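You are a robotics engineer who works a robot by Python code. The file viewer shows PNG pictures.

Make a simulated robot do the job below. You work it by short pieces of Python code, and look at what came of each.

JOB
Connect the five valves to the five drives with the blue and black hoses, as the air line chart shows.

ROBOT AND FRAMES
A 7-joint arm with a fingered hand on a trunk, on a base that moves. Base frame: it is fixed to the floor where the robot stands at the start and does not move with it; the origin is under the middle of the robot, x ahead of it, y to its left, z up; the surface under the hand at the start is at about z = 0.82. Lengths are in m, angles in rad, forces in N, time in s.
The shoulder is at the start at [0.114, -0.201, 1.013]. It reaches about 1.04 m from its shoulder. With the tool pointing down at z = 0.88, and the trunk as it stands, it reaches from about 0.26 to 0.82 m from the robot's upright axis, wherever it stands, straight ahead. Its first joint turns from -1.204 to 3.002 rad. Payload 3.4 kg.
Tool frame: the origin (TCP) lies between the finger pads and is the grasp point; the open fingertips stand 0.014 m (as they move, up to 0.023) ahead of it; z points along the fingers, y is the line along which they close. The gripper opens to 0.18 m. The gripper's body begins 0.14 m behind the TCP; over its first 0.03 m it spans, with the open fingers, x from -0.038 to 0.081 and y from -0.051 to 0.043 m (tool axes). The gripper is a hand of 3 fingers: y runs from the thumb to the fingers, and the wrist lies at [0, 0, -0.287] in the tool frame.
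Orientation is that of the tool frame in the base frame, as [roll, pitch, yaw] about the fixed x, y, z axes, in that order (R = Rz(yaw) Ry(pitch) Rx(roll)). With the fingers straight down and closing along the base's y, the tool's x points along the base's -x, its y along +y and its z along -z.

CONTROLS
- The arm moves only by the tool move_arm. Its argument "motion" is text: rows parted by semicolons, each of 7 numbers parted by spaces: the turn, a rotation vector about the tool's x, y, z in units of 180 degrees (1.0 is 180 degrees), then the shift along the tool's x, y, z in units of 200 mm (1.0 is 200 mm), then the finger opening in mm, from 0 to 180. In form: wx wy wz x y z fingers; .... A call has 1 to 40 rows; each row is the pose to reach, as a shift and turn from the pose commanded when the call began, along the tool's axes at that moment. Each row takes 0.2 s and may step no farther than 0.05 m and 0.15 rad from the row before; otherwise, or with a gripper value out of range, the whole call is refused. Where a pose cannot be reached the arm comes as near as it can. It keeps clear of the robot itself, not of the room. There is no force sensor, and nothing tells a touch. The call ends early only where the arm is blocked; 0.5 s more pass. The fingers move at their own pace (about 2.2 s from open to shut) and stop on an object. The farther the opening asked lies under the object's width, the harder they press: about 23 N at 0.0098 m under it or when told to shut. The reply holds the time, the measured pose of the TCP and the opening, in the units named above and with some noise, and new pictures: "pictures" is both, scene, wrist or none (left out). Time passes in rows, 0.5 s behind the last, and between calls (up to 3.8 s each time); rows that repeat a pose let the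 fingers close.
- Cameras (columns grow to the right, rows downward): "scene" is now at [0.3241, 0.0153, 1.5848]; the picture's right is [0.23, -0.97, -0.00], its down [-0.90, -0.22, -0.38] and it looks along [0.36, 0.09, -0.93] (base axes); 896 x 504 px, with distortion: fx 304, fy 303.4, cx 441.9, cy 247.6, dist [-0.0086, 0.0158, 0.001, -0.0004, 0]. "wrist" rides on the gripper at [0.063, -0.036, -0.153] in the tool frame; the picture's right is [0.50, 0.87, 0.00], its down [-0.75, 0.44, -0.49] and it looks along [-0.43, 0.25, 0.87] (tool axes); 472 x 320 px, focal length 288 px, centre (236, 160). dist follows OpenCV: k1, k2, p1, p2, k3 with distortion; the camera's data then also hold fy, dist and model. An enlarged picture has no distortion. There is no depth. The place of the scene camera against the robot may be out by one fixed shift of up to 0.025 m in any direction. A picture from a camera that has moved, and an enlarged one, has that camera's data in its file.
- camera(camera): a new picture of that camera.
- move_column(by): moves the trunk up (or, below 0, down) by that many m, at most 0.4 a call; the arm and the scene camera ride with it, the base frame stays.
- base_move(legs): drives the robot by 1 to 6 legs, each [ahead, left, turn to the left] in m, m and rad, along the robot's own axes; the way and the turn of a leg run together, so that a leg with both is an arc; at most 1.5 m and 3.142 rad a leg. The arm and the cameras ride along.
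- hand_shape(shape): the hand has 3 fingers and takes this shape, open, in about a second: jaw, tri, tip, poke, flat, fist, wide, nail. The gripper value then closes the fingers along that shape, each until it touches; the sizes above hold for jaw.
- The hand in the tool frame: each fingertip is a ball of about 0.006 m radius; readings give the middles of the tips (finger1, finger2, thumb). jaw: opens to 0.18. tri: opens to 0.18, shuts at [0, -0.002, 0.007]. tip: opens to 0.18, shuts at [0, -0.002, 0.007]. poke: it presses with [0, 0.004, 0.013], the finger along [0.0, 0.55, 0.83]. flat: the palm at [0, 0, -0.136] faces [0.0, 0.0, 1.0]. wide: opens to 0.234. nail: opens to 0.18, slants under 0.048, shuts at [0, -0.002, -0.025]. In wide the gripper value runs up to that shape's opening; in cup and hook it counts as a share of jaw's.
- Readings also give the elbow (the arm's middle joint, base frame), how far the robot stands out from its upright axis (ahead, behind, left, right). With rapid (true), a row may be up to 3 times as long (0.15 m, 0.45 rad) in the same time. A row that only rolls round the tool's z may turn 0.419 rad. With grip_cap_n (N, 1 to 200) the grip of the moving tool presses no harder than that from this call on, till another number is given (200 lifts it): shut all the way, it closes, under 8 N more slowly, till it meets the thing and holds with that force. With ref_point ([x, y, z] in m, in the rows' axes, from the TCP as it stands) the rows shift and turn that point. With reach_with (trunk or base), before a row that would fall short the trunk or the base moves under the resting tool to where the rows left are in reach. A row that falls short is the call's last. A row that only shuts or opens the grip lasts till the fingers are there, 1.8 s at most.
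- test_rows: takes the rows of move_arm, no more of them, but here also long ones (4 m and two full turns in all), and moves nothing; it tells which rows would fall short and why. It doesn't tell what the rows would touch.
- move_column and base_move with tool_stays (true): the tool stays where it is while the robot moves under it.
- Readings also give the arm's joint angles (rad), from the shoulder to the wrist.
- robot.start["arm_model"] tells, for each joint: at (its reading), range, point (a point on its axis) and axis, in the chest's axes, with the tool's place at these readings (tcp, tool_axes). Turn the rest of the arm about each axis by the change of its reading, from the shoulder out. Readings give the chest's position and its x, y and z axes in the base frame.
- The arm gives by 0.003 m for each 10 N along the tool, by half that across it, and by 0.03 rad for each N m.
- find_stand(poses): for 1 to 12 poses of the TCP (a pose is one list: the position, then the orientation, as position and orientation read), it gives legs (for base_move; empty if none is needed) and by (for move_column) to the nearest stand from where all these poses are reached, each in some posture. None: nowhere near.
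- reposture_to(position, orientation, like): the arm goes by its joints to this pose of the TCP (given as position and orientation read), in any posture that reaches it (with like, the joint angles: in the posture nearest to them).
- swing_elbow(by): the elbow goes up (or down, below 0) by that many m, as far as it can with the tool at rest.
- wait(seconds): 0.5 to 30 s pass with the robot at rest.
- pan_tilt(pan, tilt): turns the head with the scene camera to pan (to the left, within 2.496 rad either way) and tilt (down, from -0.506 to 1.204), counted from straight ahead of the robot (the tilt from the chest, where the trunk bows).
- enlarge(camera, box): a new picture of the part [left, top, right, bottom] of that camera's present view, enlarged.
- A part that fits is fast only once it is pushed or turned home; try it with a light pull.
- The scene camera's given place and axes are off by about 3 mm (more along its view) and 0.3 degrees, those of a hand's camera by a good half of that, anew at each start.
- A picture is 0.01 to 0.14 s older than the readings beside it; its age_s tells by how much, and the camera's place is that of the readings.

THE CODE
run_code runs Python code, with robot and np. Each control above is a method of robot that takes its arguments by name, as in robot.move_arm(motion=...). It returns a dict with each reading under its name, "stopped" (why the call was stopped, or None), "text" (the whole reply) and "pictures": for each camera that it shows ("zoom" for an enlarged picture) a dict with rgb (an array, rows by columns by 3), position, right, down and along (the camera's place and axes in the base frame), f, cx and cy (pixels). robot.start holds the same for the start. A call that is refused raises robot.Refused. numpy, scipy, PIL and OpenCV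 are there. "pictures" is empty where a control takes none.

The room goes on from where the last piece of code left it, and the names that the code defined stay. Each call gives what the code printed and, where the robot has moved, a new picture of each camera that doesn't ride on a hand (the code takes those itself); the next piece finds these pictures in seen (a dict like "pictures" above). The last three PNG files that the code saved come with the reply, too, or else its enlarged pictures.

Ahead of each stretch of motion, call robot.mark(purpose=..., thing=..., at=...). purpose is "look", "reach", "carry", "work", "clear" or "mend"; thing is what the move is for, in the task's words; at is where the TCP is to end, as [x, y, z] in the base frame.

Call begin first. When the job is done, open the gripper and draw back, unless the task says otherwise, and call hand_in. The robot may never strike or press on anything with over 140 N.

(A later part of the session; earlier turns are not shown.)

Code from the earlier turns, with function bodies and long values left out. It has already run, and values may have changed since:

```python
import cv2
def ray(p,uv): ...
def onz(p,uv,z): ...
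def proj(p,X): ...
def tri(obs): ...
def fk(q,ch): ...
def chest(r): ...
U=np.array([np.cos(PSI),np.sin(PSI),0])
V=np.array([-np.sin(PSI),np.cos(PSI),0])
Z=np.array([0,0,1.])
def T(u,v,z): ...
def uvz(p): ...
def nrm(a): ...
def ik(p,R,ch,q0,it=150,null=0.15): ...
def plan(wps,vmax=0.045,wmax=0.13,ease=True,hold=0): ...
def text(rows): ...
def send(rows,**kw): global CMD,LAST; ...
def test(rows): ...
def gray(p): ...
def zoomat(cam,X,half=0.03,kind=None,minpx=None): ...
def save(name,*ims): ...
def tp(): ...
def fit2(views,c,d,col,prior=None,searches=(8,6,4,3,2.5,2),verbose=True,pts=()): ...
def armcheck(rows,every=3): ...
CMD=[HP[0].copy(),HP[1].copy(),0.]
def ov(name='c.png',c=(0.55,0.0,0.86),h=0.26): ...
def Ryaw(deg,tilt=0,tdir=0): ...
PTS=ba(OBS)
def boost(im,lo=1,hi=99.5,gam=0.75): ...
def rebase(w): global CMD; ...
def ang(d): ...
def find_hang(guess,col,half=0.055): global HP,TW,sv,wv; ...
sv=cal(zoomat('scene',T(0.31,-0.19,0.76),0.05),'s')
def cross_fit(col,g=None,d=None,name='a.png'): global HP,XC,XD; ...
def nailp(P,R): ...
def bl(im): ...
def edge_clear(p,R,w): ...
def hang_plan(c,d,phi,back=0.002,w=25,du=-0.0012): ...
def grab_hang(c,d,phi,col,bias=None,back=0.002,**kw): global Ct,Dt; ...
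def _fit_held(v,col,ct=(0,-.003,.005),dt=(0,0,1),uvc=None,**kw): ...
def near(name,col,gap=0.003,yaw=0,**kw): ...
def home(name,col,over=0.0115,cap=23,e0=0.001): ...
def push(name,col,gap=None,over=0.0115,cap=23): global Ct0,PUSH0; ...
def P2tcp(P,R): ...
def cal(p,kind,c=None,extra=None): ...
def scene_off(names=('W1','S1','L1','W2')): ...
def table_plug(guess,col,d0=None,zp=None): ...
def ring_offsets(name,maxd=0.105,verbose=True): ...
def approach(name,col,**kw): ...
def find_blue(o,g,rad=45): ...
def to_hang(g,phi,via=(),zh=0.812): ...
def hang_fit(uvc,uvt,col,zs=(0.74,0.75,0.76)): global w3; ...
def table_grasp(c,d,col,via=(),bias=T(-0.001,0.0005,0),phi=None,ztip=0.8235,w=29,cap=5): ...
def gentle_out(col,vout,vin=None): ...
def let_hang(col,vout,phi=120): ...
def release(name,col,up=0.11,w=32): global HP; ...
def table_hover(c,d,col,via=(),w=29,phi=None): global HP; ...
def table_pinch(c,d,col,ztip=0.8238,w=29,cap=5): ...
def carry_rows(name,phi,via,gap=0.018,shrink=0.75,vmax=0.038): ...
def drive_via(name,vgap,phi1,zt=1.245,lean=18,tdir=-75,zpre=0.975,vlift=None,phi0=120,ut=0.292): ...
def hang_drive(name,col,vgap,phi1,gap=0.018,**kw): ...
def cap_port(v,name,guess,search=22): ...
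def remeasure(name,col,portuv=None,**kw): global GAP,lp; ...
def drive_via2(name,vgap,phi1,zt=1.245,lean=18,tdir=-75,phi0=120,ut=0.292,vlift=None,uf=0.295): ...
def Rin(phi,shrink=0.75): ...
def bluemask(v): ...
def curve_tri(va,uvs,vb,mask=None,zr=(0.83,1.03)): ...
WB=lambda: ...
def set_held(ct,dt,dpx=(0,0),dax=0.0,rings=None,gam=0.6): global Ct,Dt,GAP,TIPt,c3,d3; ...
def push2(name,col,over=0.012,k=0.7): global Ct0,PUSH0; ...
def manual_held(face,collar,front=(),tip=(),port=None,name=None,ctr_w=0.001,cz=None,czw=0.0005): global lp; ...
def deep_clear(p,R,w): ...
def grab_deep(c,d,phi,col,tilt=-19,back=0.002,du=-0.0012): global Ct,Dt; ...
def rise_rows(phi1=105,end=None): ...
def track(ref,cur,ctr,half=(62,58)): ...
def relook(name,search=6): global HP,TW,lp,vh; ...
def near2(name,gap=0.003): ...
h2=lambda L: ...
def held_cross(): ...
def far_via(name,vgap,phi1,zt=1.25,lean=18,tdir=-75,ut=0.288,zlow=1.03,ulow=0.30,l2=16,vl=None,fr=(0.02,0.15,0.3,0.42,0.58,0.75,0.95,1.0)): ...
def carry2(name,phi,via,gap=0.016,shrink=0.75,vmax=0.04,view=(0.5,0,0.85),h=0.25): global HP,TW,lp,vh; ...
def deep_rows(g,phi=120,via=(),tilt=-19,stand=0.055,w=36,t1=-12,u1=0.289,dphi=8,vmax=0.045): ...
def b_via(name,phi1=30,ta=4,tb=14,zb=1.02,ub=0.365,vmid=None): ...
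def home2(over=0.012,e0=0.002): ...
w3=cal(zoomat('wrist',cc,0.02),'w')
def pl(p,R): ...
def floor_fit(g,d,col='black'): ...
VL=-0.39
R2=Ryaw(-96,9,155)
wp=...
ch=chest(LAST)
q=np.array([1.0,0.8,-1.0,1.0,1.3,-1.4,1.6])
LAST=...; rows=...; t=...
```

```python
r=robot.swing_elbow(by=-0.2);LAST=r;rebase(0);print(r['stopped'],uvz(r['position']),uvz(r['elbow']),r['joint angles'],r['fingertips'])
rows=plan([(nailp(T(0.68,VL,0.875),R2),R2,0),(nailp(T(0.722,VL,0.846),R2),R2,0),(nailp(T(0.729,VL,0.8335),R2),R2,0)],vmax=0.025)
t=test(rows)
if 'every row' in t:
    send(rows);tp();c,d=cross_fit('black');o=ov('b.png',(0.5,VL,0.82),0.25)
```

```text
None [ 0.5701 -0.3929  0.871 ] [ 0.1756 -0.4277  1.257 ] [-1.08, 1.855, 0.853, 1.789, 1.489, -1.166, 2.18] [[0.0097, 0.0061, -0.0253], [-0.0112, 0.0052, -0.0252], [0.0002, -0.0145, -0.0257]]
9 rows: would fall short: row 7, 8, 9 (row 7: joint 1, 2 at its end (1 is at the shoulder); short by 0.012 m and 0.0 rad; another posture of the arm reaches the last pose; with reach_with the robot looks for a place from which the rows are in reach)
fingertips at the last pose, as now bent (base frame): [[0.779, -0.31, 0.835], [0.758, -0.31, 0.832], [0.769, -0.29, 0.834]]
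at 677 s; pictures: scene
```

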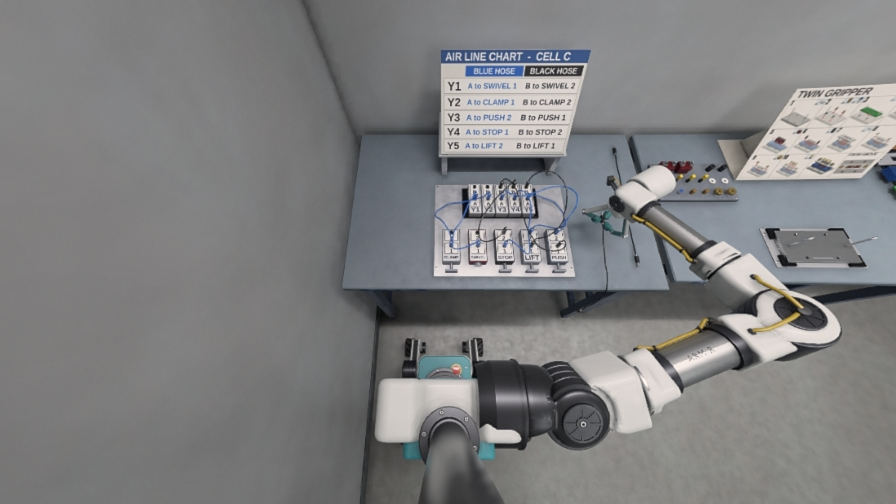

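```python
for tl,td in ((13,150),(15,145),(18,145),(21,145)):
    R2=Ryaw(-96,tl,td)
    rows=plan([(nailp(T(0.68,VL,0.875),R2),R2,0),(nailp(T(0.722,VL,0.846),R2),R2,0),(nailp(T(0.729,VL,0.8345),R2),R2,0)],vmax=0.025)
    ext=rows+[(nailp(T(0.745,VL,0.828),R2),R2,0)];t=test(ext)
    if 'every row' in t: break
print(tl,td)
```

```text
10 rows: would fall short: row 8, 9, 10 (row 8: joint 1, 2 at its end (1 is at the shoulder); short by 0.015 m and 0.0 rad; another posture of the arm reaches the last pose; with reach_with the robot looks for a place from which the rows are in reach)
fingertips at the last pose, as now bent (base frame): [[0.794, -0.308, 0.831], [0.774, -0.309, 0.826], [0.784, -0.288, 0.828]]
10 rows: would fall short: row 8, 9, 10 (row 8: joint 1, 2 at its end (1 is at the shoulder); short by 0.01 m and 0.0 rad; another posture of the arm reaches the last pose; with reach_with the robot looks for a place from which the rows are in reach)
fingertips at the last pose, as now bent (base frame): [[0.794, -0.308, 0.831], [0.774, -0.309, 0.827], [0.784, -0.288, 0.827]]
10 rows: would fall short: row 9, 10 (row 9: joint 1, 2 at its end (1 is at the shoulder); short by 0.01 m and 0.0 rad; another posture of the arm reaches the last pose; with reach_with the robot looks for a place from which the rows are in reach)
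fingertips at the last pose, as now bent (base frame): [[0.794, -0.308, 0.832], [0.774, -0.309, 0.826], [0.784, -0.288, 0.827]]
10 rows: would fall short: row 10 (row 10: joint 1, 2 at its end (1 is at the shoulder); short by 0.017 m and 0.0 rad; another posture of the arm reaches the last pose; with reach_with the robot looks for a place from which the rows are in reach)
fingertips at the last pose, as now bent (base frame): [[0.794, -0.308, 0.832], [0.774, -0.309, 0.826], [0.784, -0.288, 0.827]]
21 145
at 677 s; pictures: scene
```

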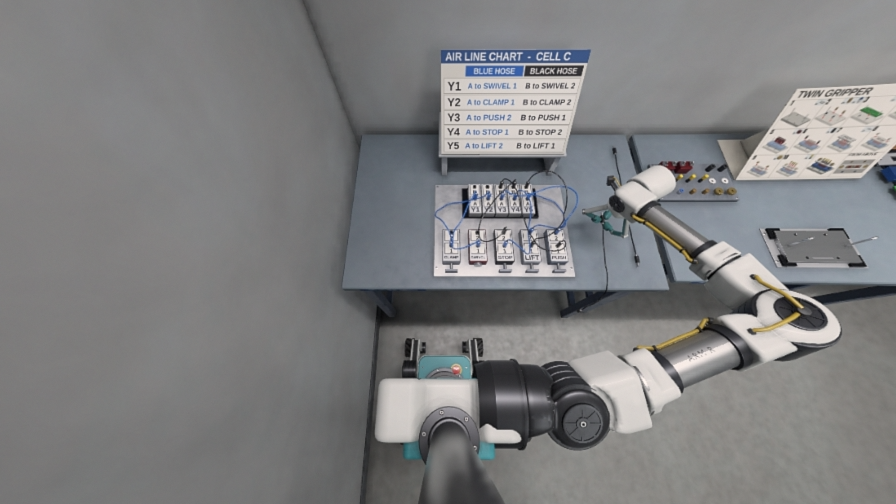

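```python
R2=Ryaw(-96,10,150)
rows=plan([(nailp(T(0.68,VL,0.878),R2),R2,0),(nailp(T(0.722,VL,0.85),R2),R2,0),(nailp(T(0.731,VL,0.838),R2),R2,0)],vmax=0.025)
r=send(rows,reach_with='trunk');print(r['text']);tp();c,d=cross_fit('black');o=ov('b.png',(0.5,VL,0.82),0.25)
```

```text
t 681.8 uvz [ 0.7304 -0.3961  0.813 ] err mm [-1.7 -0.2 -1.3] rot [ 0.002  0.006 -0.006] w 0.0161 q [-1.023, 2.377, 0.586, 1.192, 2.028, -0.974, 1.885] tips [[0.0097, 0.0061, -0.0253], [-0.0112, 0.0052, -0.0252], [0.0002, -0.0145, -0.0257]]
clock: 681.8
position: [0.7726, -0.3058, 0.813]
orientation: [3.072, -0.153, 0.015]
width: 0.0161
shape: nail
fingertips: [[0.0097, 0.0061, -0.0253], [-0.0112, 0.0052, -0.0252], [0.0002, -0.0145, -0.0257]]
joint angles: [-1.023, 2.377, 0.586, 1.192, 2.028, -0.974, 1.885]
elbow: [0.3796, -0.2782, 1.2381]
joints allow a turn about the tool's z of: [1.222, -4.887]
moved under the tool (ahead, left, up): [0.0, 0.0, -0.08]
trunk travel left (down, up): [-0.248, 0.295]
robot x, y, heading: [-0.0046, 0.1298, 0.129]
stands out: [0.782, 0.283, 0.271, 0.584]
chest position: [0.0358, 0.131, 1.1437]
chest axes: [[0.9838, 0.126, -0.1275], [-0.1263, 0.992, 0.0055], [0.1272, 0.0107, 0.9918]]
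head pan, tilt: [0.0, 1.182]
   tips uvz [[736.4, -404.0, 840.2], [716.0, -400.9, 836.9], [729.4, -382.6, 837.7]]
score 69 c [ 0.7271 -0.3929  0.8329] d [ 0.9945 -0.104   0.0085] tool [ -1.8  -4.3 -20.6] [ 0.99 -0.01  0.15]
at 682 s; pictures: scene, a.png, b.png
```

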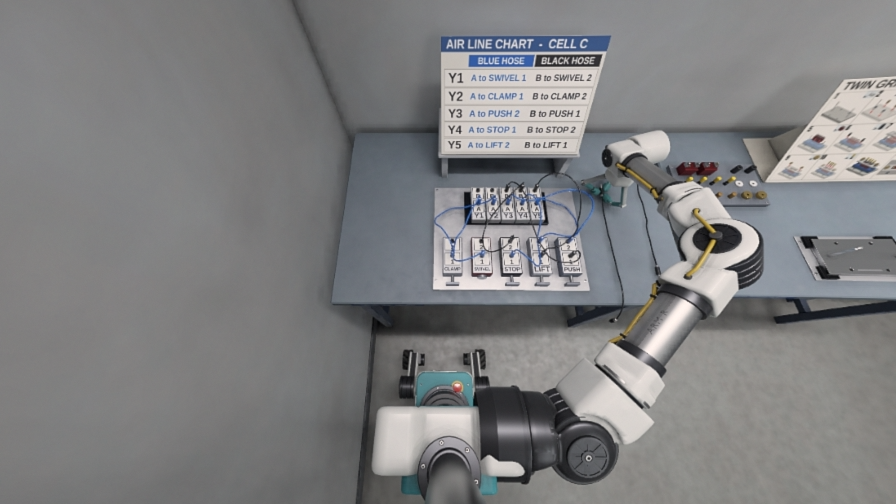

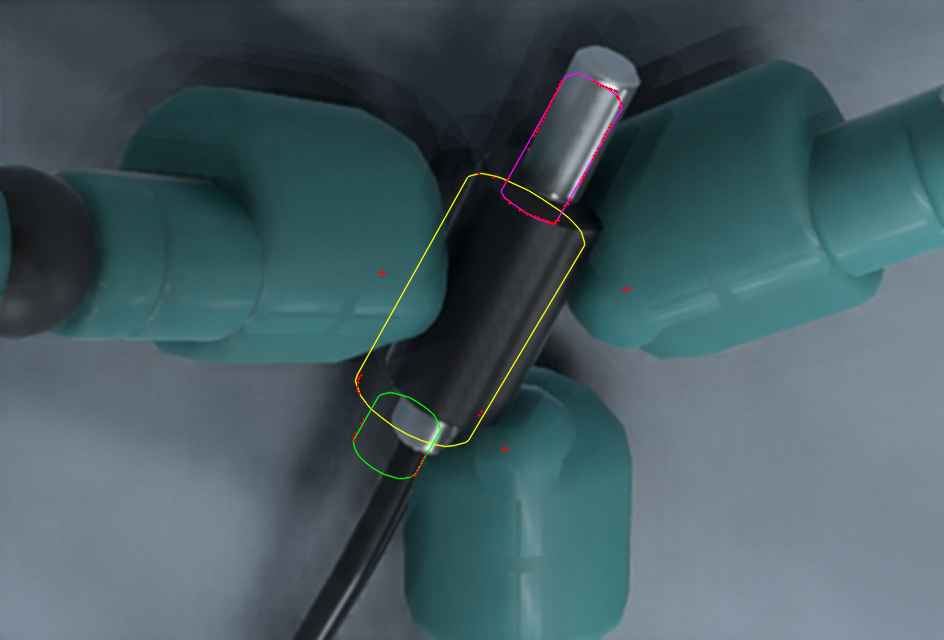

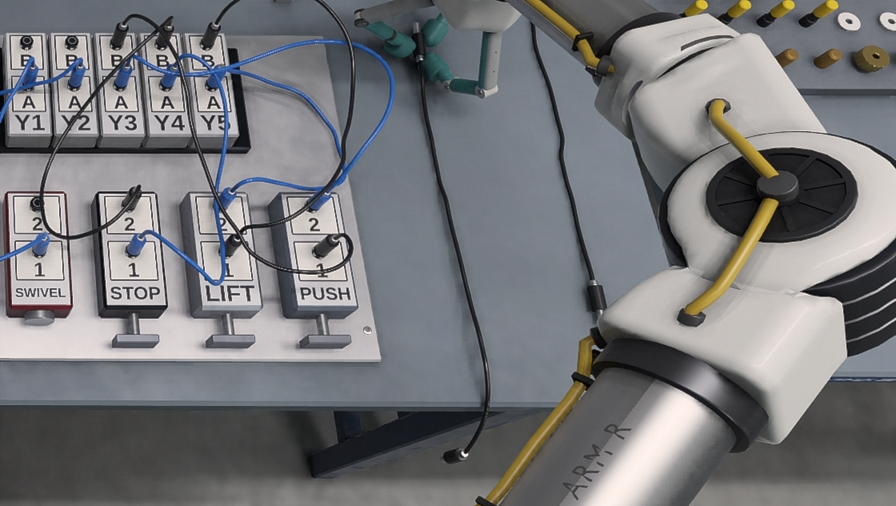

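```python
def onu(v,uv,u):
    o_,rd=ray(v,uv);return o_+rd*(u-o_@U)/(rd@U)
g=onu(o,(453,456),0.313);print(uvz(g));s_=cal(zoomat('scene',g,0.02,minpx=20),'s');save('a.png',cv2.resize(boost(s_['rgb'])[100:400,300:640],None,fx=2.5,fy=2.5,interpolation=cv2.INTER_CUBIC));print(uvz(s_['position']))
```

```text
[ 0.313  -0.3894  0.7483]
[0.1597 0.134  1.7161]
at 682 s; pictures: a.png
```

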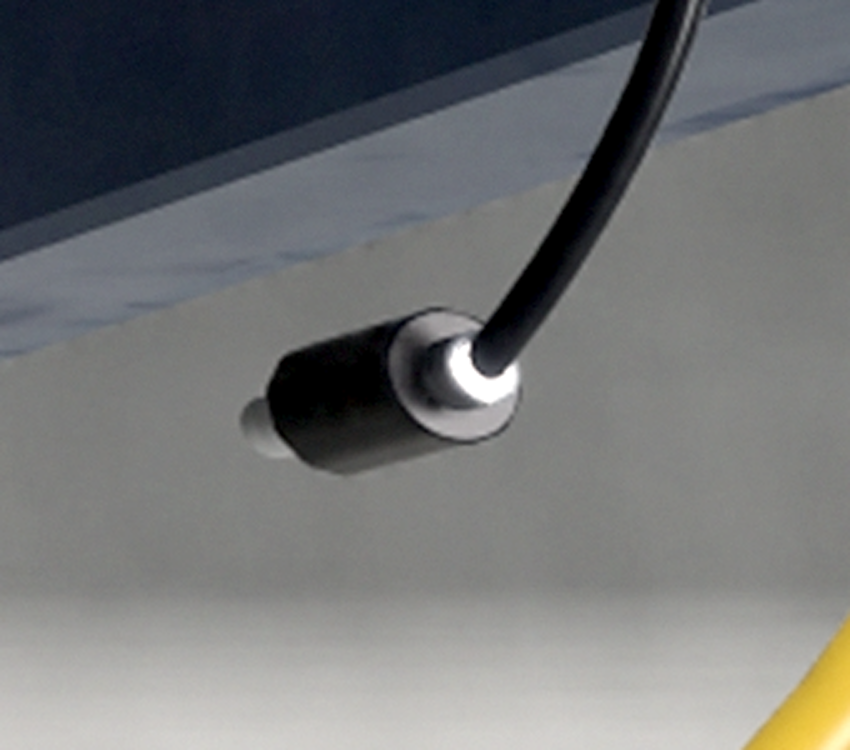

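```python
E=onz(o,(489,398),0.823);E2=onz(o,(484,350),0.822);print('hose at edge',uvz(E),uvz(E2))
f_=lambda p:(300+p[0]/2.5,100+p[1]/2.5)
for z in (0.73,0.745,0.76,0.775):
    X=onz(s_,f_((484,369)),z+0.017);o_,rd=ray(s_,f_((272,428)));b=(X-o_)@rd;Y=o_+rd*(b+np.sqrt(0.043**2-np.sum((X-o_-b*rd)**2)));d_=nrm(Y-X);print(z,uvz(X+0.018*d_),uvz(d_),np.degrees(np.arcsin(-d_[2])))
```

```text
hose at edge [ 0.3546 -0.3929  0.823 ] [ 0.4007 -0.3986  0.822 ]
0.73 [ 0.3163 -0.4026  0.729 ] [ 0.0159 -0.0158 -0.9997] 88.71292780320746
0.745 [ 0.3139 -0.3944  0.744 ] [ 0.0181 -0.0237 -0.9996] 88.2927990320401
0.76 [ 0.3115 -0.3863  0.759 ] [ 0.0202 -0.0315 -0.9993] 87.85516537513382
0.775 [ 0.3091 -0.3781  0.774 ] [ 0.0223 -0.0393 -0.999 ] 87.40988273315017
at 682 s; pictures: none, as the robot has not moved
```

```python
s2=cal(zoomat('scene',T(0.325,-0.392,0.785),0.02,minpx=22),'s');im=cv2.resize(boost(s2['rgb'])[60:460,250:690],None,fx=2,fy=2,interpolation=cv2.INTER_CUBIC);save('a.png',im)
best=[]
for z in (0.72,0.735,0.75,0.765,0.78):
    X=onz(s_,f_((484,369)),z+0.017);o_,rd=ray(s_,f_((272,428)));b=(X-o_)@rd;Y=o_+rd*(b+np.sqrt(0.043**2-np.sum((X-o_-b*rd)**2)));d_=nrm(Y-X)
    c_,d_=fit2([s2],X+0.018*d_,d_,'black',searches=(3,2,1.5,1.5),verbose=False);print(round(fit2.score),uvz(c_),uvz(d_))
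```

```text
115 [ 0.3178 -0.4068  0.7206] [ 0.0033  0.0153 -0.9999]
106 [ 0.3164 -0.402   0.7296] [ 0.0073  0.0117 -0.9999]
108 [ 0.3137 -0.3932  0.746 ] [ 0.0178 -0.0017 -0.9998]
104 [ 0.3119 -0.3868  0.7575] [ 0.0199 -0.0182 -0.9996]
98 [ 0.3102 -0.3812  0.768 ] [ 0.0211 -0.0248 -0.9995]
at 682 s; pictures: a.png
```

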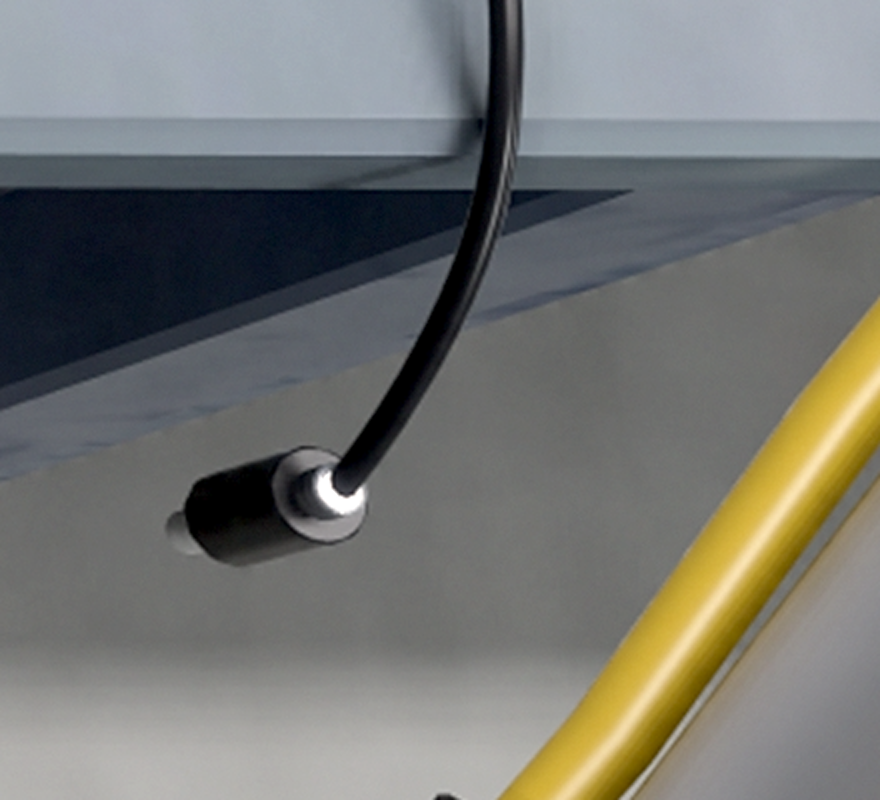

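```python
p=nailp(T(0.744,VL,0.8298),R2);rows=[(nailp(T(0.740,VL,0.833),R2),R2,0),(p,R2,0),(p,R2,0)]
def plugpos():
    h=zoomat('wrist',T(0.745,VL,0.826),0.04);g=gray(h);x=h['rgb'].astype(int);m=(g>np.percentile(g,99))&(np.abs(x[...,1]-x[...,0])<25);m[170:]=0;m[:,:200]=0;m[:,360:]=0;y,x_=np.nonzero(m);return h,np.array([x_.mean(),y.mean()])
def flow(a,b):
    A=gray(a).astype(np.float32)[10:200,200:340];B=gray(b).astype(np.float32);t=A;m=cv2.matchTemplate(cv2.copyMakeBorder(B,30,0,0,0,cv2.BORDER_REPLICATE)[10:300,150:390],t,cv2.TM_CCOEFF_NORMED);j,i=np.unravel_index(m.argmax(),m.shape);return np.array([i-50,j-30]),m.max()
if 'every row' in test(rows):
    send(rows);tp();send([(p,R2,24)]);tp()
    ims=[zoomat('wrist',T(0.745,VL,0.826),0.04)];
    r=robot.wait(seconds=1.5);LAST=r;ims.append(zoomat('wrist',T(0.745,VL,0.826),0.04));sh,q=flow(ims[0],ims[1]);print('creep px',sh,q)
    if np.linalg.norm(sh)>6: send([(p,R2,0)],grip_cap_n=5);print('closed again')
    save('a.png',*[boost(i['rgb']) for i in ims]);o=ov('b.png',(0.5,VL,0.82),0.25)
```

```text
3 rows: every row is in reach
fingertips at the last pose, as now bent (base frame): [[0.794, -0.308, 0.832], [0.773, -0.309, 0.829], [0.783, -0.289, 0.83]]
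t 682.8 uvz [ 0.7453 -0.3958  0.8045] err mm [ 0.1  0.3 -1.6] rot [ 0.002  0.006 -0.006] w 0.0161 q [-1.084, 2.41, 0.623, 1.105, 2.053, -0.984, 1.848] tips [[0.0097, 0.0061, -0.0253], [-0.0112, 0.0052, -0.0252], [0.0002, -0.0145, -0.0257]]
   tips uvz [[750.4, -402.3, 830.7], [730.0, -399.3, 827.3], [743.3, -380.9, 828.2]]
t 684.2 uvz [ 0.7452 -0.3958  0.8046] err mm [-0.   0.3 -1.5] rot [-0.     0.004 -0.006] w 0.0232 q [-1.082, 2.41, 0.621, 1.107, 2.051, -0.983, 1.85] tips [[0.0158, 0.0091, -0.0252], [-0.0142, 0.0092, -0.0242], [0.0004, -0.0184, -0.0247]]
   tips uvz [[756.1, -405.9, 832.2], [726.7, -403.0, 826.6], [744.1, -377.1, 827.4]]
creep px [-1  3] 0.9940021
at 686 s; pictures: scene, a.png, b.png
```

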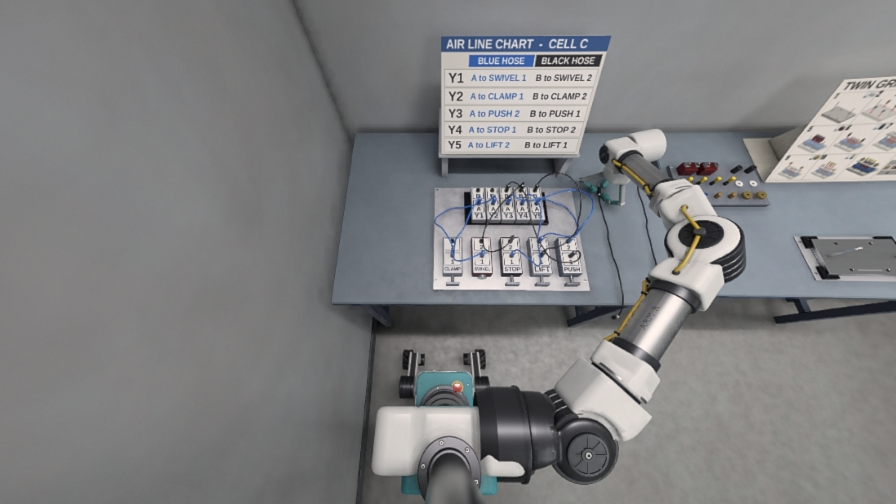

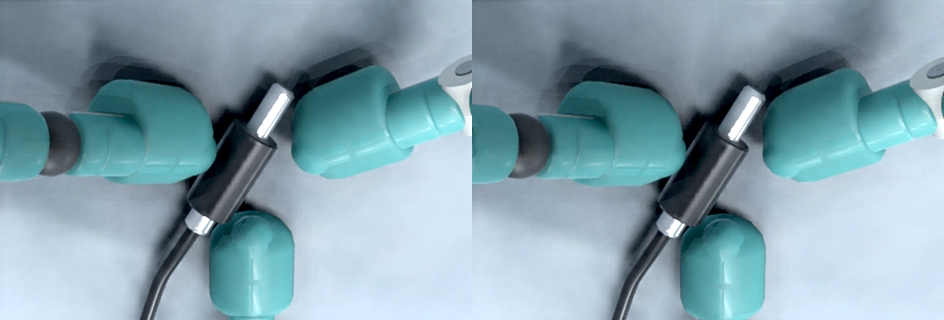

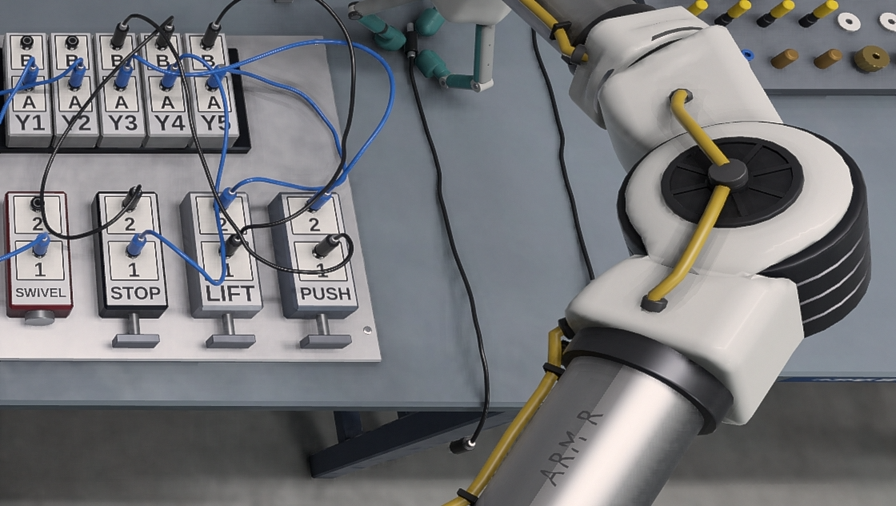

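```python
i3=zoomat('wrist',T(0.745,VL,0.826),0.04);sh,q=flow(ims[1],i3);print('creep px',sh,q)
if np.linalg.norm(sh)>9: send([(p,R2,0)],grip_cap_n=5);print('closed again')
save('a.png',cv2.resize(boost(ims[1]['rgb']),None,fx=2,fy=2),cv2.resize(boost(i3['rgb']),None,fx=2,fy=2))
```

```text
creep px [0 0] 0.9994522
at 686 s; pictures: a.png
```

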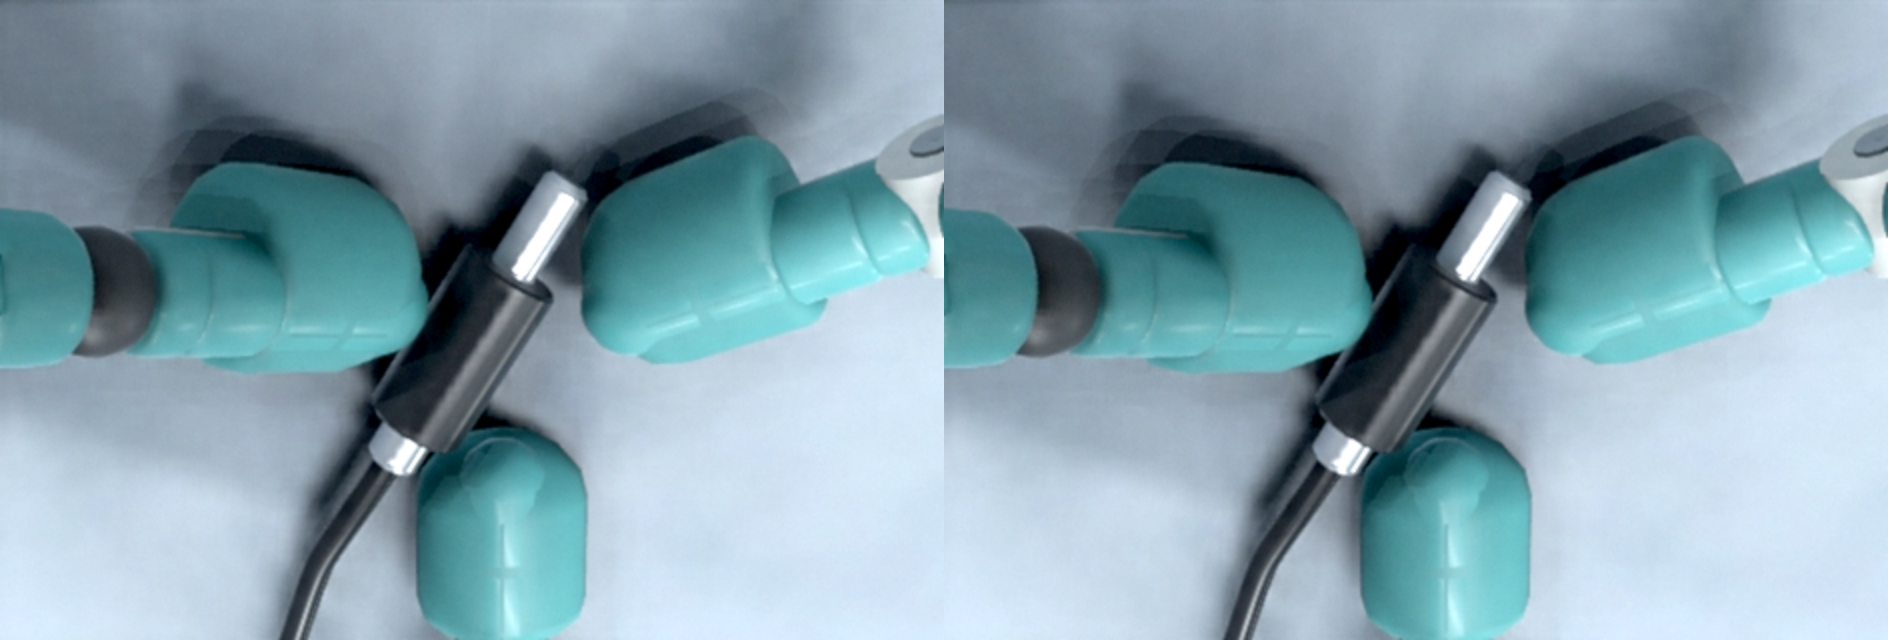

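```python
o=ov('b.png',(0.5,VL,0.82),0.25);g=onu(o,(461,445),0.311);print('hang',uvz(g))
rows=[(p+0.004*Z,R2,28),(p+0.02*Z-0.003*U,R2,30)];c_=CMD;CMD=[rows[-1][0],R2,30]
rows+=plan([(T(0.68,VL-0.01,0.875),Ryaw(-75,7,150),34),(T(0.53,VL-0.02,0.905),Ryaw(-20,2,150),50),(T(0.41,VL-0.02,0.905),Ryaw(35,3),70)],vmax=0.045,wmax=0.14);CMD=c_
t=test(rows);armcheck(rows,4)
if 'every row' in t:
    robot.mark(purpose='reach',thing='black hose, hanging end',at=[float(x) for x in g])
    send(rows);r=robot.hand_shape(shape='tip');LAST=r;CMD[2]=180;print(uvz(r['elbow']),r['joint angles'])
    o=ov('b.png',(0.5,VL,0.82),0.25)
```

```text
hang [ 0.311  -0.3577  0.8237]
20 rows: every row is in reach
fingertips at the last pose, as now bent (base frame): [[0.454, -0.338, 0.93], [0.474, -0.361, 0.929], [0.444, -0.368, 0.931]]
   0 tcp [ 0.75 -0.4   0.81] wrist [ 0.7  -0.37  1.09] elbow [ 0.36 -0.31  1.22] [-1.1  2.4  0.6  1.1  2.1 -1.   1.8] 0.0 0.06
   4 tcp [ 0.68 -0.4   0.87] wrist [ 0.65 -0.38  1.16] elbow [ 0.3  -0.36  1.26] [-0.9  2.3  0.6  1.3  2.  -1.1  1.6] 0.0 0.3
   8 tcp [ 0.59 -0.41  0.9 ] wrist [ 0.57 -0.4   1.18] elbow [ 0.21 -0.41  1.26] [-0.6  2.   0.5  1.6  1.9 -1.3  1.1] 0.0 0.53
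   12 tcp [ 0.51 -0.41  0.9 ] wrist [ 0.51 -0.41  1.19] elbow [ 0.14 -0.44  1.22] [-0.3  1.8  0.4  1.8  1.7 -1.5  0.6] 0.0 0.56
   16 tcp [ 0.44 -0.41  0.9 ] wrist [ 0.45 -0.41  1.19] elbow [ 0.09 -0.46  1.11] [-0.1  1.5  0.4  2.   1.6 -1.8  0.1] 0.0 0.18
   19 tcp [ 0.41 -0.41  0.9 ] wrist [ 0.42 -0.41  1.19] elbow [ 0.07 -0.46  1.1 ] [-0.4  1.4  0.8  2.1  1.6 -1.9 -0.2] 0.0 0.11
t 690.6 uvz [ 0.4089 -0.4098  0.9062] err mm [-1.1  0.1  1.2] rot [-0.006  0.002 -0.007] w 0.0702 q [-0.223, 1.377, 0.642, 2.089, 1.564, -1.962, -0.171] tips [[0.0351, 0.0206, 0.0045], [-0.0362, 0.0212, 0.0043], [0.0007, -0.0409, 0.0047]]
[ 0.075  -0.4489  1.0805] [-0.223, 1.377, 0.642, 2.087, 1.566, -1.962, -0.171]
at 691 s; pictures: scene, b.png
```

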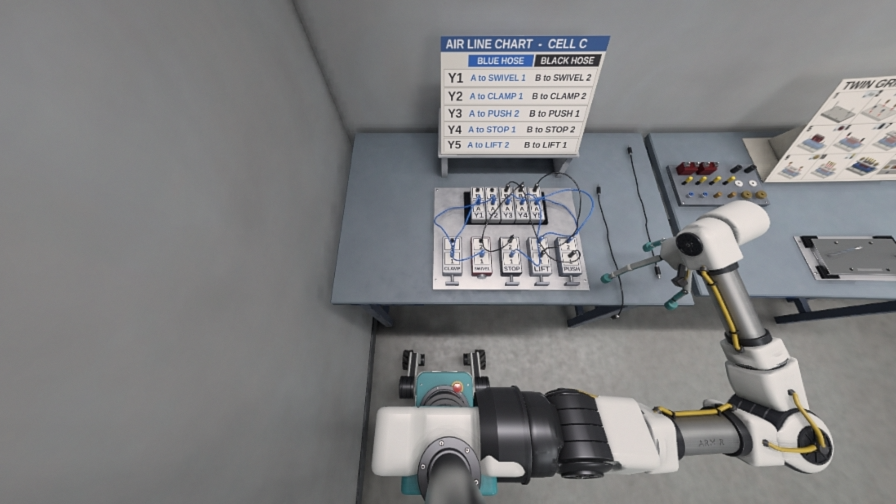

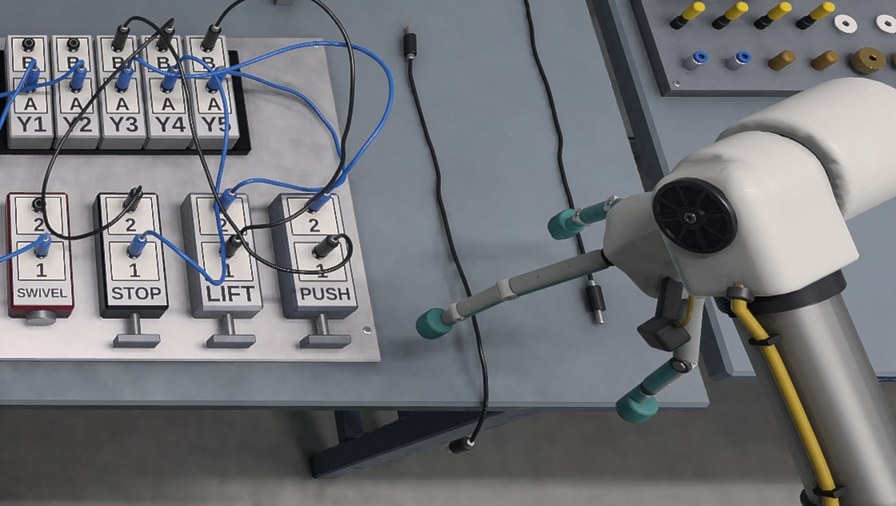

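```python
g=onz(o,(461,445),0.768);print(uvz(g))
rows=plan([(T(0.36,-0.402,0.90),Ryaw(75,3),70),(T(0.312,-0.392,0.87),Ryaw(110,1),38),(T(0.304,g@V-0.002,0.812),Ryaw(120,-2),36)],vmax=0.025,wmax=0.12)
t=test(rows);print([round(edge_clear(x[0],x[1],max(x[2],180-17*(i)))*1e3) for i,x in enumerate(rows)])
if 'every row' in t: send(rows);find_hang(g,'black',half=0.035)
```

```text
[ 0.3199 -0.389   0.768 ]
15 rows: every row is in reach
fingertips at the last pose, as now bent (base frame): [[0.254, -0.361, 0.802], [0.387, -0.262, 0.807], [0.406, -0.426, 0.807]]
[67, 67, 66, 66, 65, 64, 63, 61, 56, 50, 43, 34, 20, 15, 13]
t 695.4 uvz [ 0.3046 -0.3892  0.8113] err mm [ 0.4  1.9 -0.7] rot [ 0.     0.004 -0.002] w 0.036 q [-0.843, 1.019, 1.072, 2.417, 1.37, -1.78, -1.74] tips [[0.0208, 0.0115, 0.0073], [-0.0216, 0.013, 0.0073], [0.0002, -0.0253, 0.0068]]
at 695 s; pictures: scene, a.png
```

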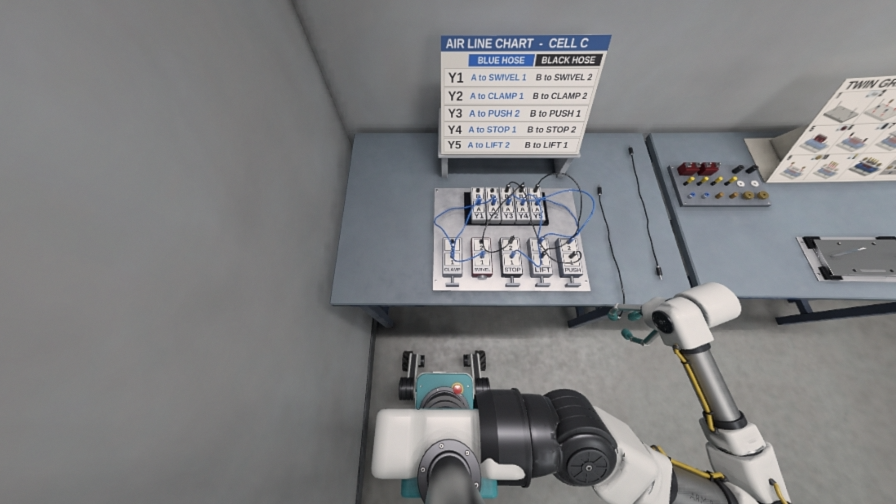

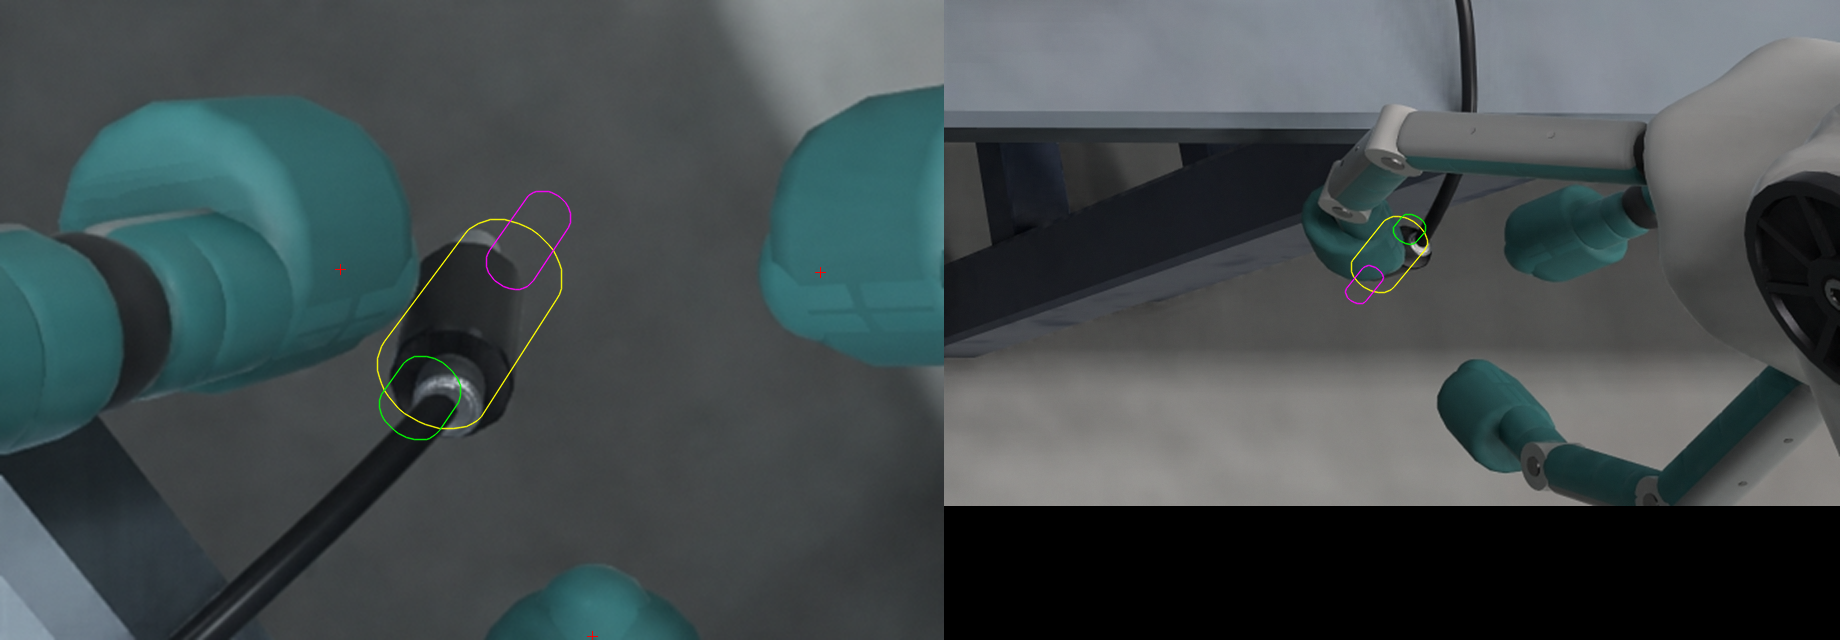

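```python
cc,dd=hang_fit((447,402),(477,250),'black',zs=(0.755,0.765,0.775))
X,e=tri([(w3,proj(w3,cc-0.018*dd)),(sv,(1421-944,244))]);print(uvz(X),e,uvz(cc-0.018*dd))
for tau in (-6,-9,-12,-15,-18):
    R=Ryaw(120,tau);p_=cc-0.002*dd-0.0012*U-R@np.array([0,0,.007]);print(tau,round(np.degrees(np.arccos(R[:,2]@dd))),round(edge_clear(p_,R,25)*1e3,1))
```

```text
142 [ 0.3219 -0.3883  0.7679] [-0.0055 -0.0083 -1.    ]
138 [ 0.3222 -0.388   0.767 ] [-0.0066 -0.0096 -0.9999]
134 [ 0.3224 -0.3878  0.7663] [-0.0075 -0.0105 -0.9999]
206 [ 0.3216 -0.3887  0.7693] [-0.0037 -0.0069 -1.    ]
207 [ 0.3215 -0.3887  0.7694] [-0.0035 -0.0067 -1.    ]
206 [ 0.3216 -0.3887  0.7694] [-0.0037 -0.0067 -1.    ]
208 [ 0.3215 -0.3887  0.7694] [-0.0036 -0.0067 -1.    ]
[ 0.3206 -0.3886  0.7877] [0.0009065196616741796, 0.0009065196616741542] [ 0.3216 -0.3886  0.7874]
-6 6 -3.7
-9 9 -1.2
-12 12 0.8
-15 15 2.4
-18 18 4.1
at 695 s; pictures: a.png
```

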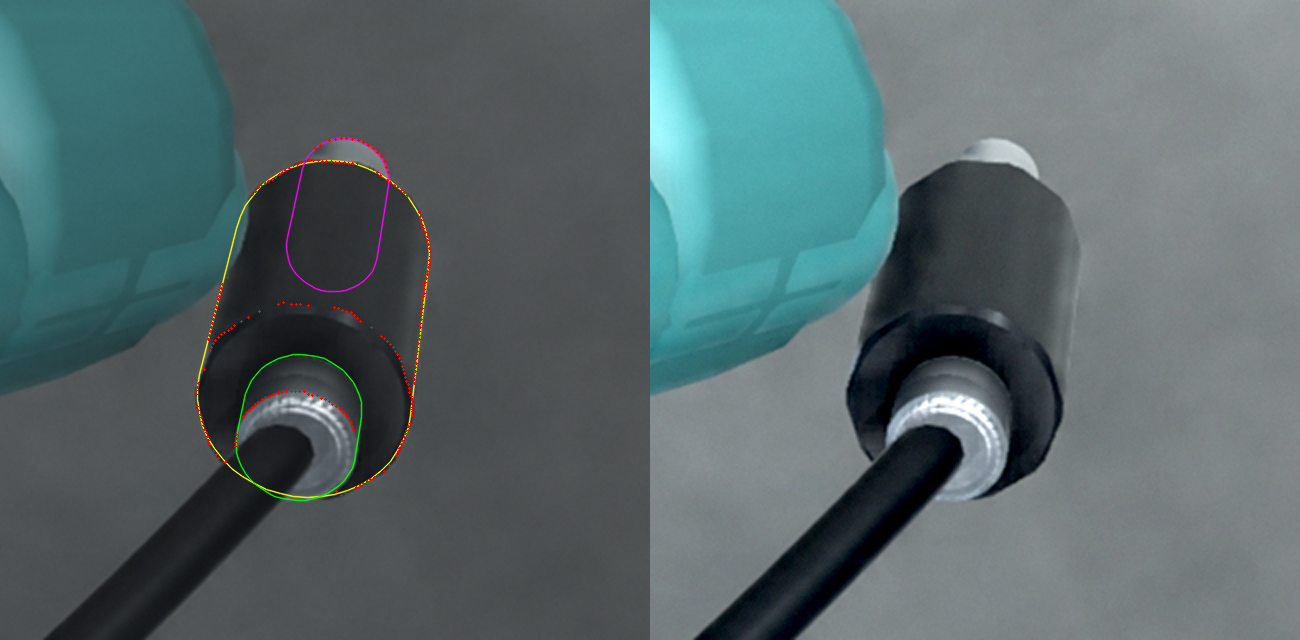

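```python
r=grab_hang(cc,dd,120,'black',back=0.002)
```

```text
droop 90 tilt -15.0 theta 15
bias [ 0.4  1.9 -0.5]
clear [11, 8, 5, 2]
7 rows: every row is in reach
fingertips at the last pose, as now bent (base frame): [[0.341, -0.35, 0.766], [0.373, -0.324, 0.775], [0.379, -0.367, 0.775]]
t 698.4 uvz [ 0.3178 -0.3911  0.778 ] err mm [-0.3 -0.9 -0.6] rot [-0.001  0.006  0.   ] w 0.0115 q [-0.85, 0.831, 0.974, 2.459, 1.157, -1.538, -1.864] tips [[0.0083, 0.0048, 0.0062], [-0.0066, 0.0046, 0.0067], [0.0005, -0.0121, 0.0061]]
  front 38 stem 38 score 159 tip before stem [ 4.3 -1.2 31.8]
  tool c [ 1.  -2.   7.1] d [0.1374 0.0388 0.9898] theta 8.2 tip [ 4.4 -1.  31.8] dist to fingers [10.  10.  10.1] axial [ 0.4 -1.1 -1.4]
at 698 s; pictures: scene, a.png
```

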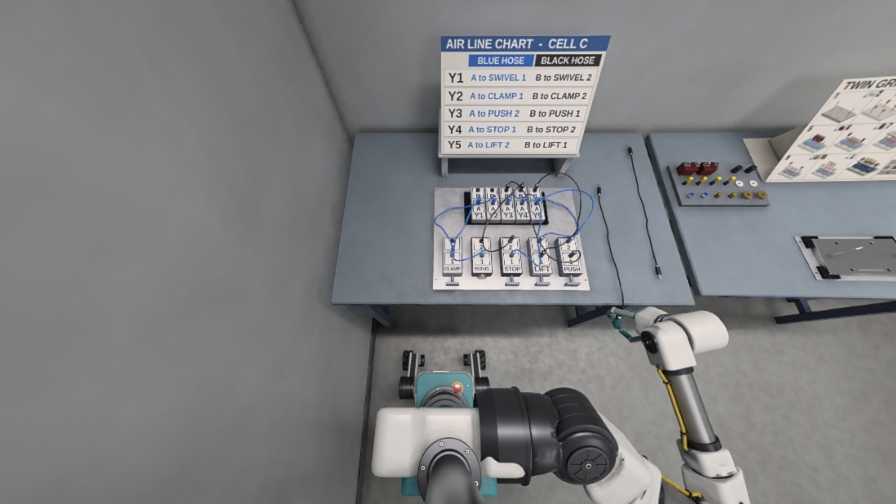

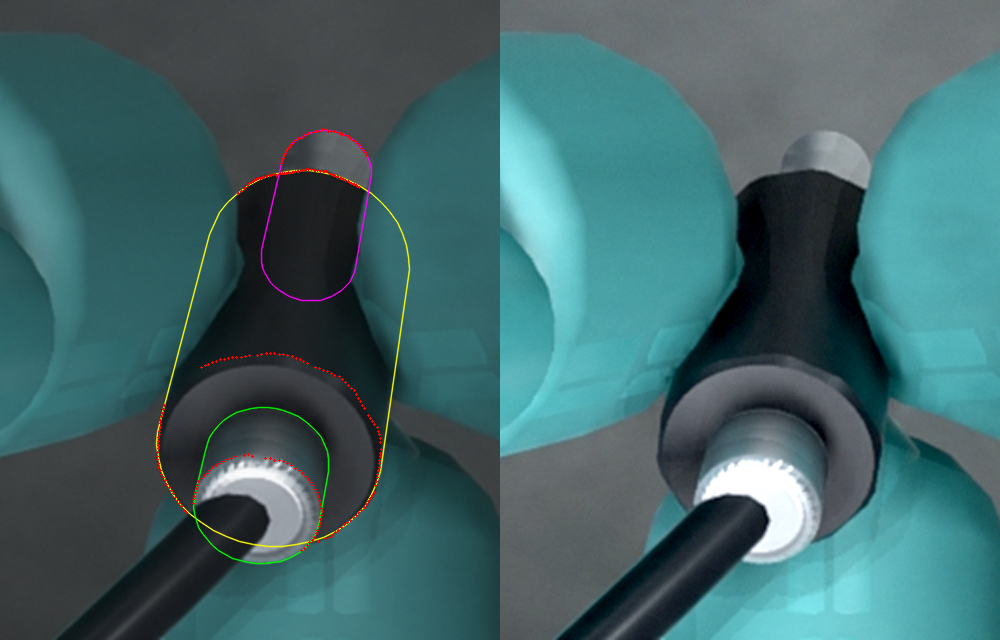

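```python
robot.mark(purpose='carry',thing='black hose to SWIVEL 2',at=[float(x) for x in PTS['W2']+0.03*Z])
rows=plan([(T(0.303,-0.39,0.80),Ryaw(118,-3),0)],vmax=0.03)
if 'every row' in test(rows):
    send(rows);r=robot.move_column(by=0.274);LAST=r;rebase(0);print(r['stopped'],uvz(r['position']),uvz(r['elbow']),r['trunk travel left (down, up)'],r['joint angles'],r['width'])
    def far_via2(vgap,phi1,tail,zt=1.25,lean=18,tdir=-75,ut=0.288,zlow=1.03,ulow=0.30,l2=16,fr=(0.2,0.35,0.55,0.75,0.95,1.0)):
        v0=CMD[0]@V;f=lambda i:118+(phi1-118)*fr[i];vl=v0+0.02
        return [(T(ut,vl-0.008,zt-0.05),Ryaw(f(0),0.85*lean,tdir)),(T(ut,vl+0.008,zt),Ryaw(f(1),lean,tdir)),(T(0.295,vl+0.07,zt-0.07),Ryaw(f(2),lean,tdir*0.55)),(T(ulow,-0.21,zlow+0.05),Ryaw(f(3),l2+2,-15)),(T(ulow+0.008,vgap-0.045,zlow),Ryaw(f(4),l2+3,-12)),(T(0.36,vgap,zlow-0.005),Ryaw(f(5),l2+2,-5))]+tail
    tail=[(T(0.46,0.015,1.02),None),(T(0.527,0.05,0.975),None),(T(0.531,0.051,0.925),None)]
    for kw in [dict(),dict(zt=1.24,lean=21),dict(zlow=1.0,l2=19)]:
        via=far_via2(-0.005,-30,tail,**kw);rows=carry_rows('W2',-30,via,gap=0.013,shrink=0.9,vmax=0.04);t=test(rows)
        if 'every row' in t: break
```

```text
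4 rows: every row is in reach
fingertips at the last pose, as now bent (base frame): [[0.339, -0.349, 0.793], [0.351, -0.341, 0.794], [0.355, -0.359, 0.795]]
t 699.8 uvz [ 0.3032 -0.3874  0.801 ] err mm [-0.1  2.6  1. ] rot [-0.004  0.005 -0.003] w 0.0116 q [-0.846, 1.0, 1.025, 2.421, 1.316, -1.742, -1.714] tips [[0.0083, 0.0048, 0.0062], [-0.0061, 0.0047, 0.0062], [0.0005, -0.0121, 0.0061]]
None [ 0.304  -0.3887  1.0728] [-0.0634 -0.4054  1.2498] [-0.522, 0.021] [-0.654, 1.0, 0.792, 2.354, 1.253, -1.868, -1.71] 0.0116
31 rows: would fall short: row 25, 26, 27, 28, 29, 30, 31 (row 25: joint 1, 2 at its end (1 is at the shoulder); short by 0.027 m and 0.052 rad; another posture of the arm reaches the last pose; with reach_with the robot looks for a place from which the rows are in reach)
fingertips at the last pose, as now bent (base frame): [[0.532, 0.093, 0.907], [0.526, 0.079, 0.909], [0.514, 0.092, 0.909]]
32 rows: would fall short: row 26, 27, 28, 29, 30, 31, 32 (row 26: joint 1, 2 at its end (1 is at the shoulder); short by 0.028 m and 0.07 rad; another posture of the arm reaches the last pose; with reach_with the robot looks for a place from which the rows are in reach)
fingertips at the last pose, as now bent (base frame): [[0.532, 0.093, 0.907], [0.526, 0.079, 0.909], [0.514, 0.092, 0.909]]
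31 rows: would fall short: row 23, 24, 25, 26, 27, 28, 29, 30, 31 (row 23: joint 1, 2 at its end (1 is at the shoulder); short by 0.008 m and 0.017 rad; another posture of the arm reaches the last pose; with reach_with the robot looks for a place from which the rows are in reach)
fingertips at the last pose, as now bent (base frame): [[0.532, 0.093, 0.907], [0.526, 0.079, 0.909], [0.514, 0.092, 0.909]]
at 704 s; pictures: scene
```

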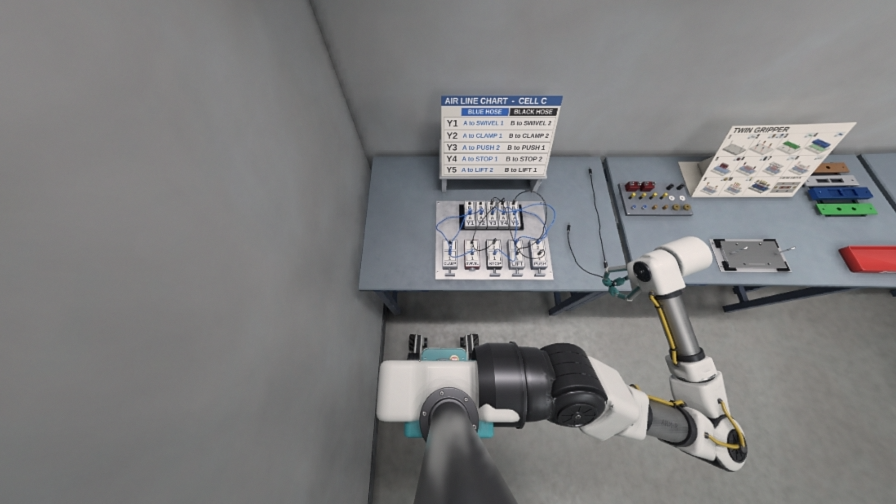

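```python
import itertools
def far_via3(vgap,phi1,tail,zt=1.245,lean=18,tdir=-75,ut=0.288,vd=-0.30,zd=1.06,ld=8,ud=0.29,zlow=1.03,l2=18,fr=(0.2,0.33,0.5,0.65,0.85,0.97,1.0)):
    v0=CMD[0]@V;f=lambda i:118+(phi1-118)*fr[i];vl=v0+0.01
    return [(T(ut,vl-0.005,zt-0.05),Ryaw(f(0),0.85*lean,tdir)),(T(ut,vl+0.005,zt),Ryaw(f(1),lean,tdir)),(T(ud,0.5*(vl+vd)+0.005,0.5*(zt+zd)+0.01),Ryaw(f(2),0.5*(lean+ld),tdir*0.8)),(T(ud,vd,zd),Ryaw(f(3),ld,-35)),
            (T(0.30,-0.17,zlow),Ryaw(f(4),l2-2,-15)),(T(0.315,vgap-0.045,zlow-0.01),Ryaw(f(5),l2,-10)),(T(0.365,vgap,zlow-0.005),Ryaw(f(6),l2-2,-5))]+tail
found=[]
for vd,zd,ld,zlow in [(-0.29,1.06,12,1.03),(-0.31,1.03,8,1.02),(-0.33,1.0,6,1.01),(-0.30,1.0,10,1.0),(-0.27,1.04,14,1.01)]:
    via=far_via3(-0.005,-30,tail,vd=vd,zd=zd,ld=ld,zlow=zlow);rows=carry_rows('W2',-30,via,gap=0.013,shrink=0.9,vmax=0.04)
    t=robot.test_rows(motion=text(rows[:40]))['text'];print((vd,zd,ld,zlow),len(rows),t[:130].replace('\n',' '))
    if 'every row' in t: found.append(via)
```

```text
(-0.29, 1.06, 12, 1.03) 32 would fall short: row 26, 27, 28, 29, 30, 31, 32 (row 26: joint 1, 2 at its end (1 is at the shoulder); short by 0.02 m and 0.035 
(-0.31, 1.03, 8, 1.02) 32 would fall short: row 26, 27, 28, 29, 30, 31, 32 (row 26: joint 1, 2 at its end (1 is at the shoulder); short by 0.028 m and 0.052
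(-0.33, 1.0, 6, 1.01) 33 would fall short: row 27, 28, 29, 30, 31, 32, 33 (row 27: joint 1, 2 at its end (1 is at the shoulder); short by 0.04 m and 0.087 
(-0.3, 1.0, 10, 1.0) 32 would fall short: row 25, 26, 27, 28, 29, 30, 31, 32 (row 25: joint 1, 2 at its end (1 is at the shoulder); short by 0.011 m and 0
(-0.27, 1.04, 14, 1.01) 32 would fall short: row 26, 27, 28, 29, 30, 31, 32 (row 26: joint 1, 2 at its end (1 is at the shoulder); short by 0.038 m and 0.087
at 704 s; pictures: scene
```

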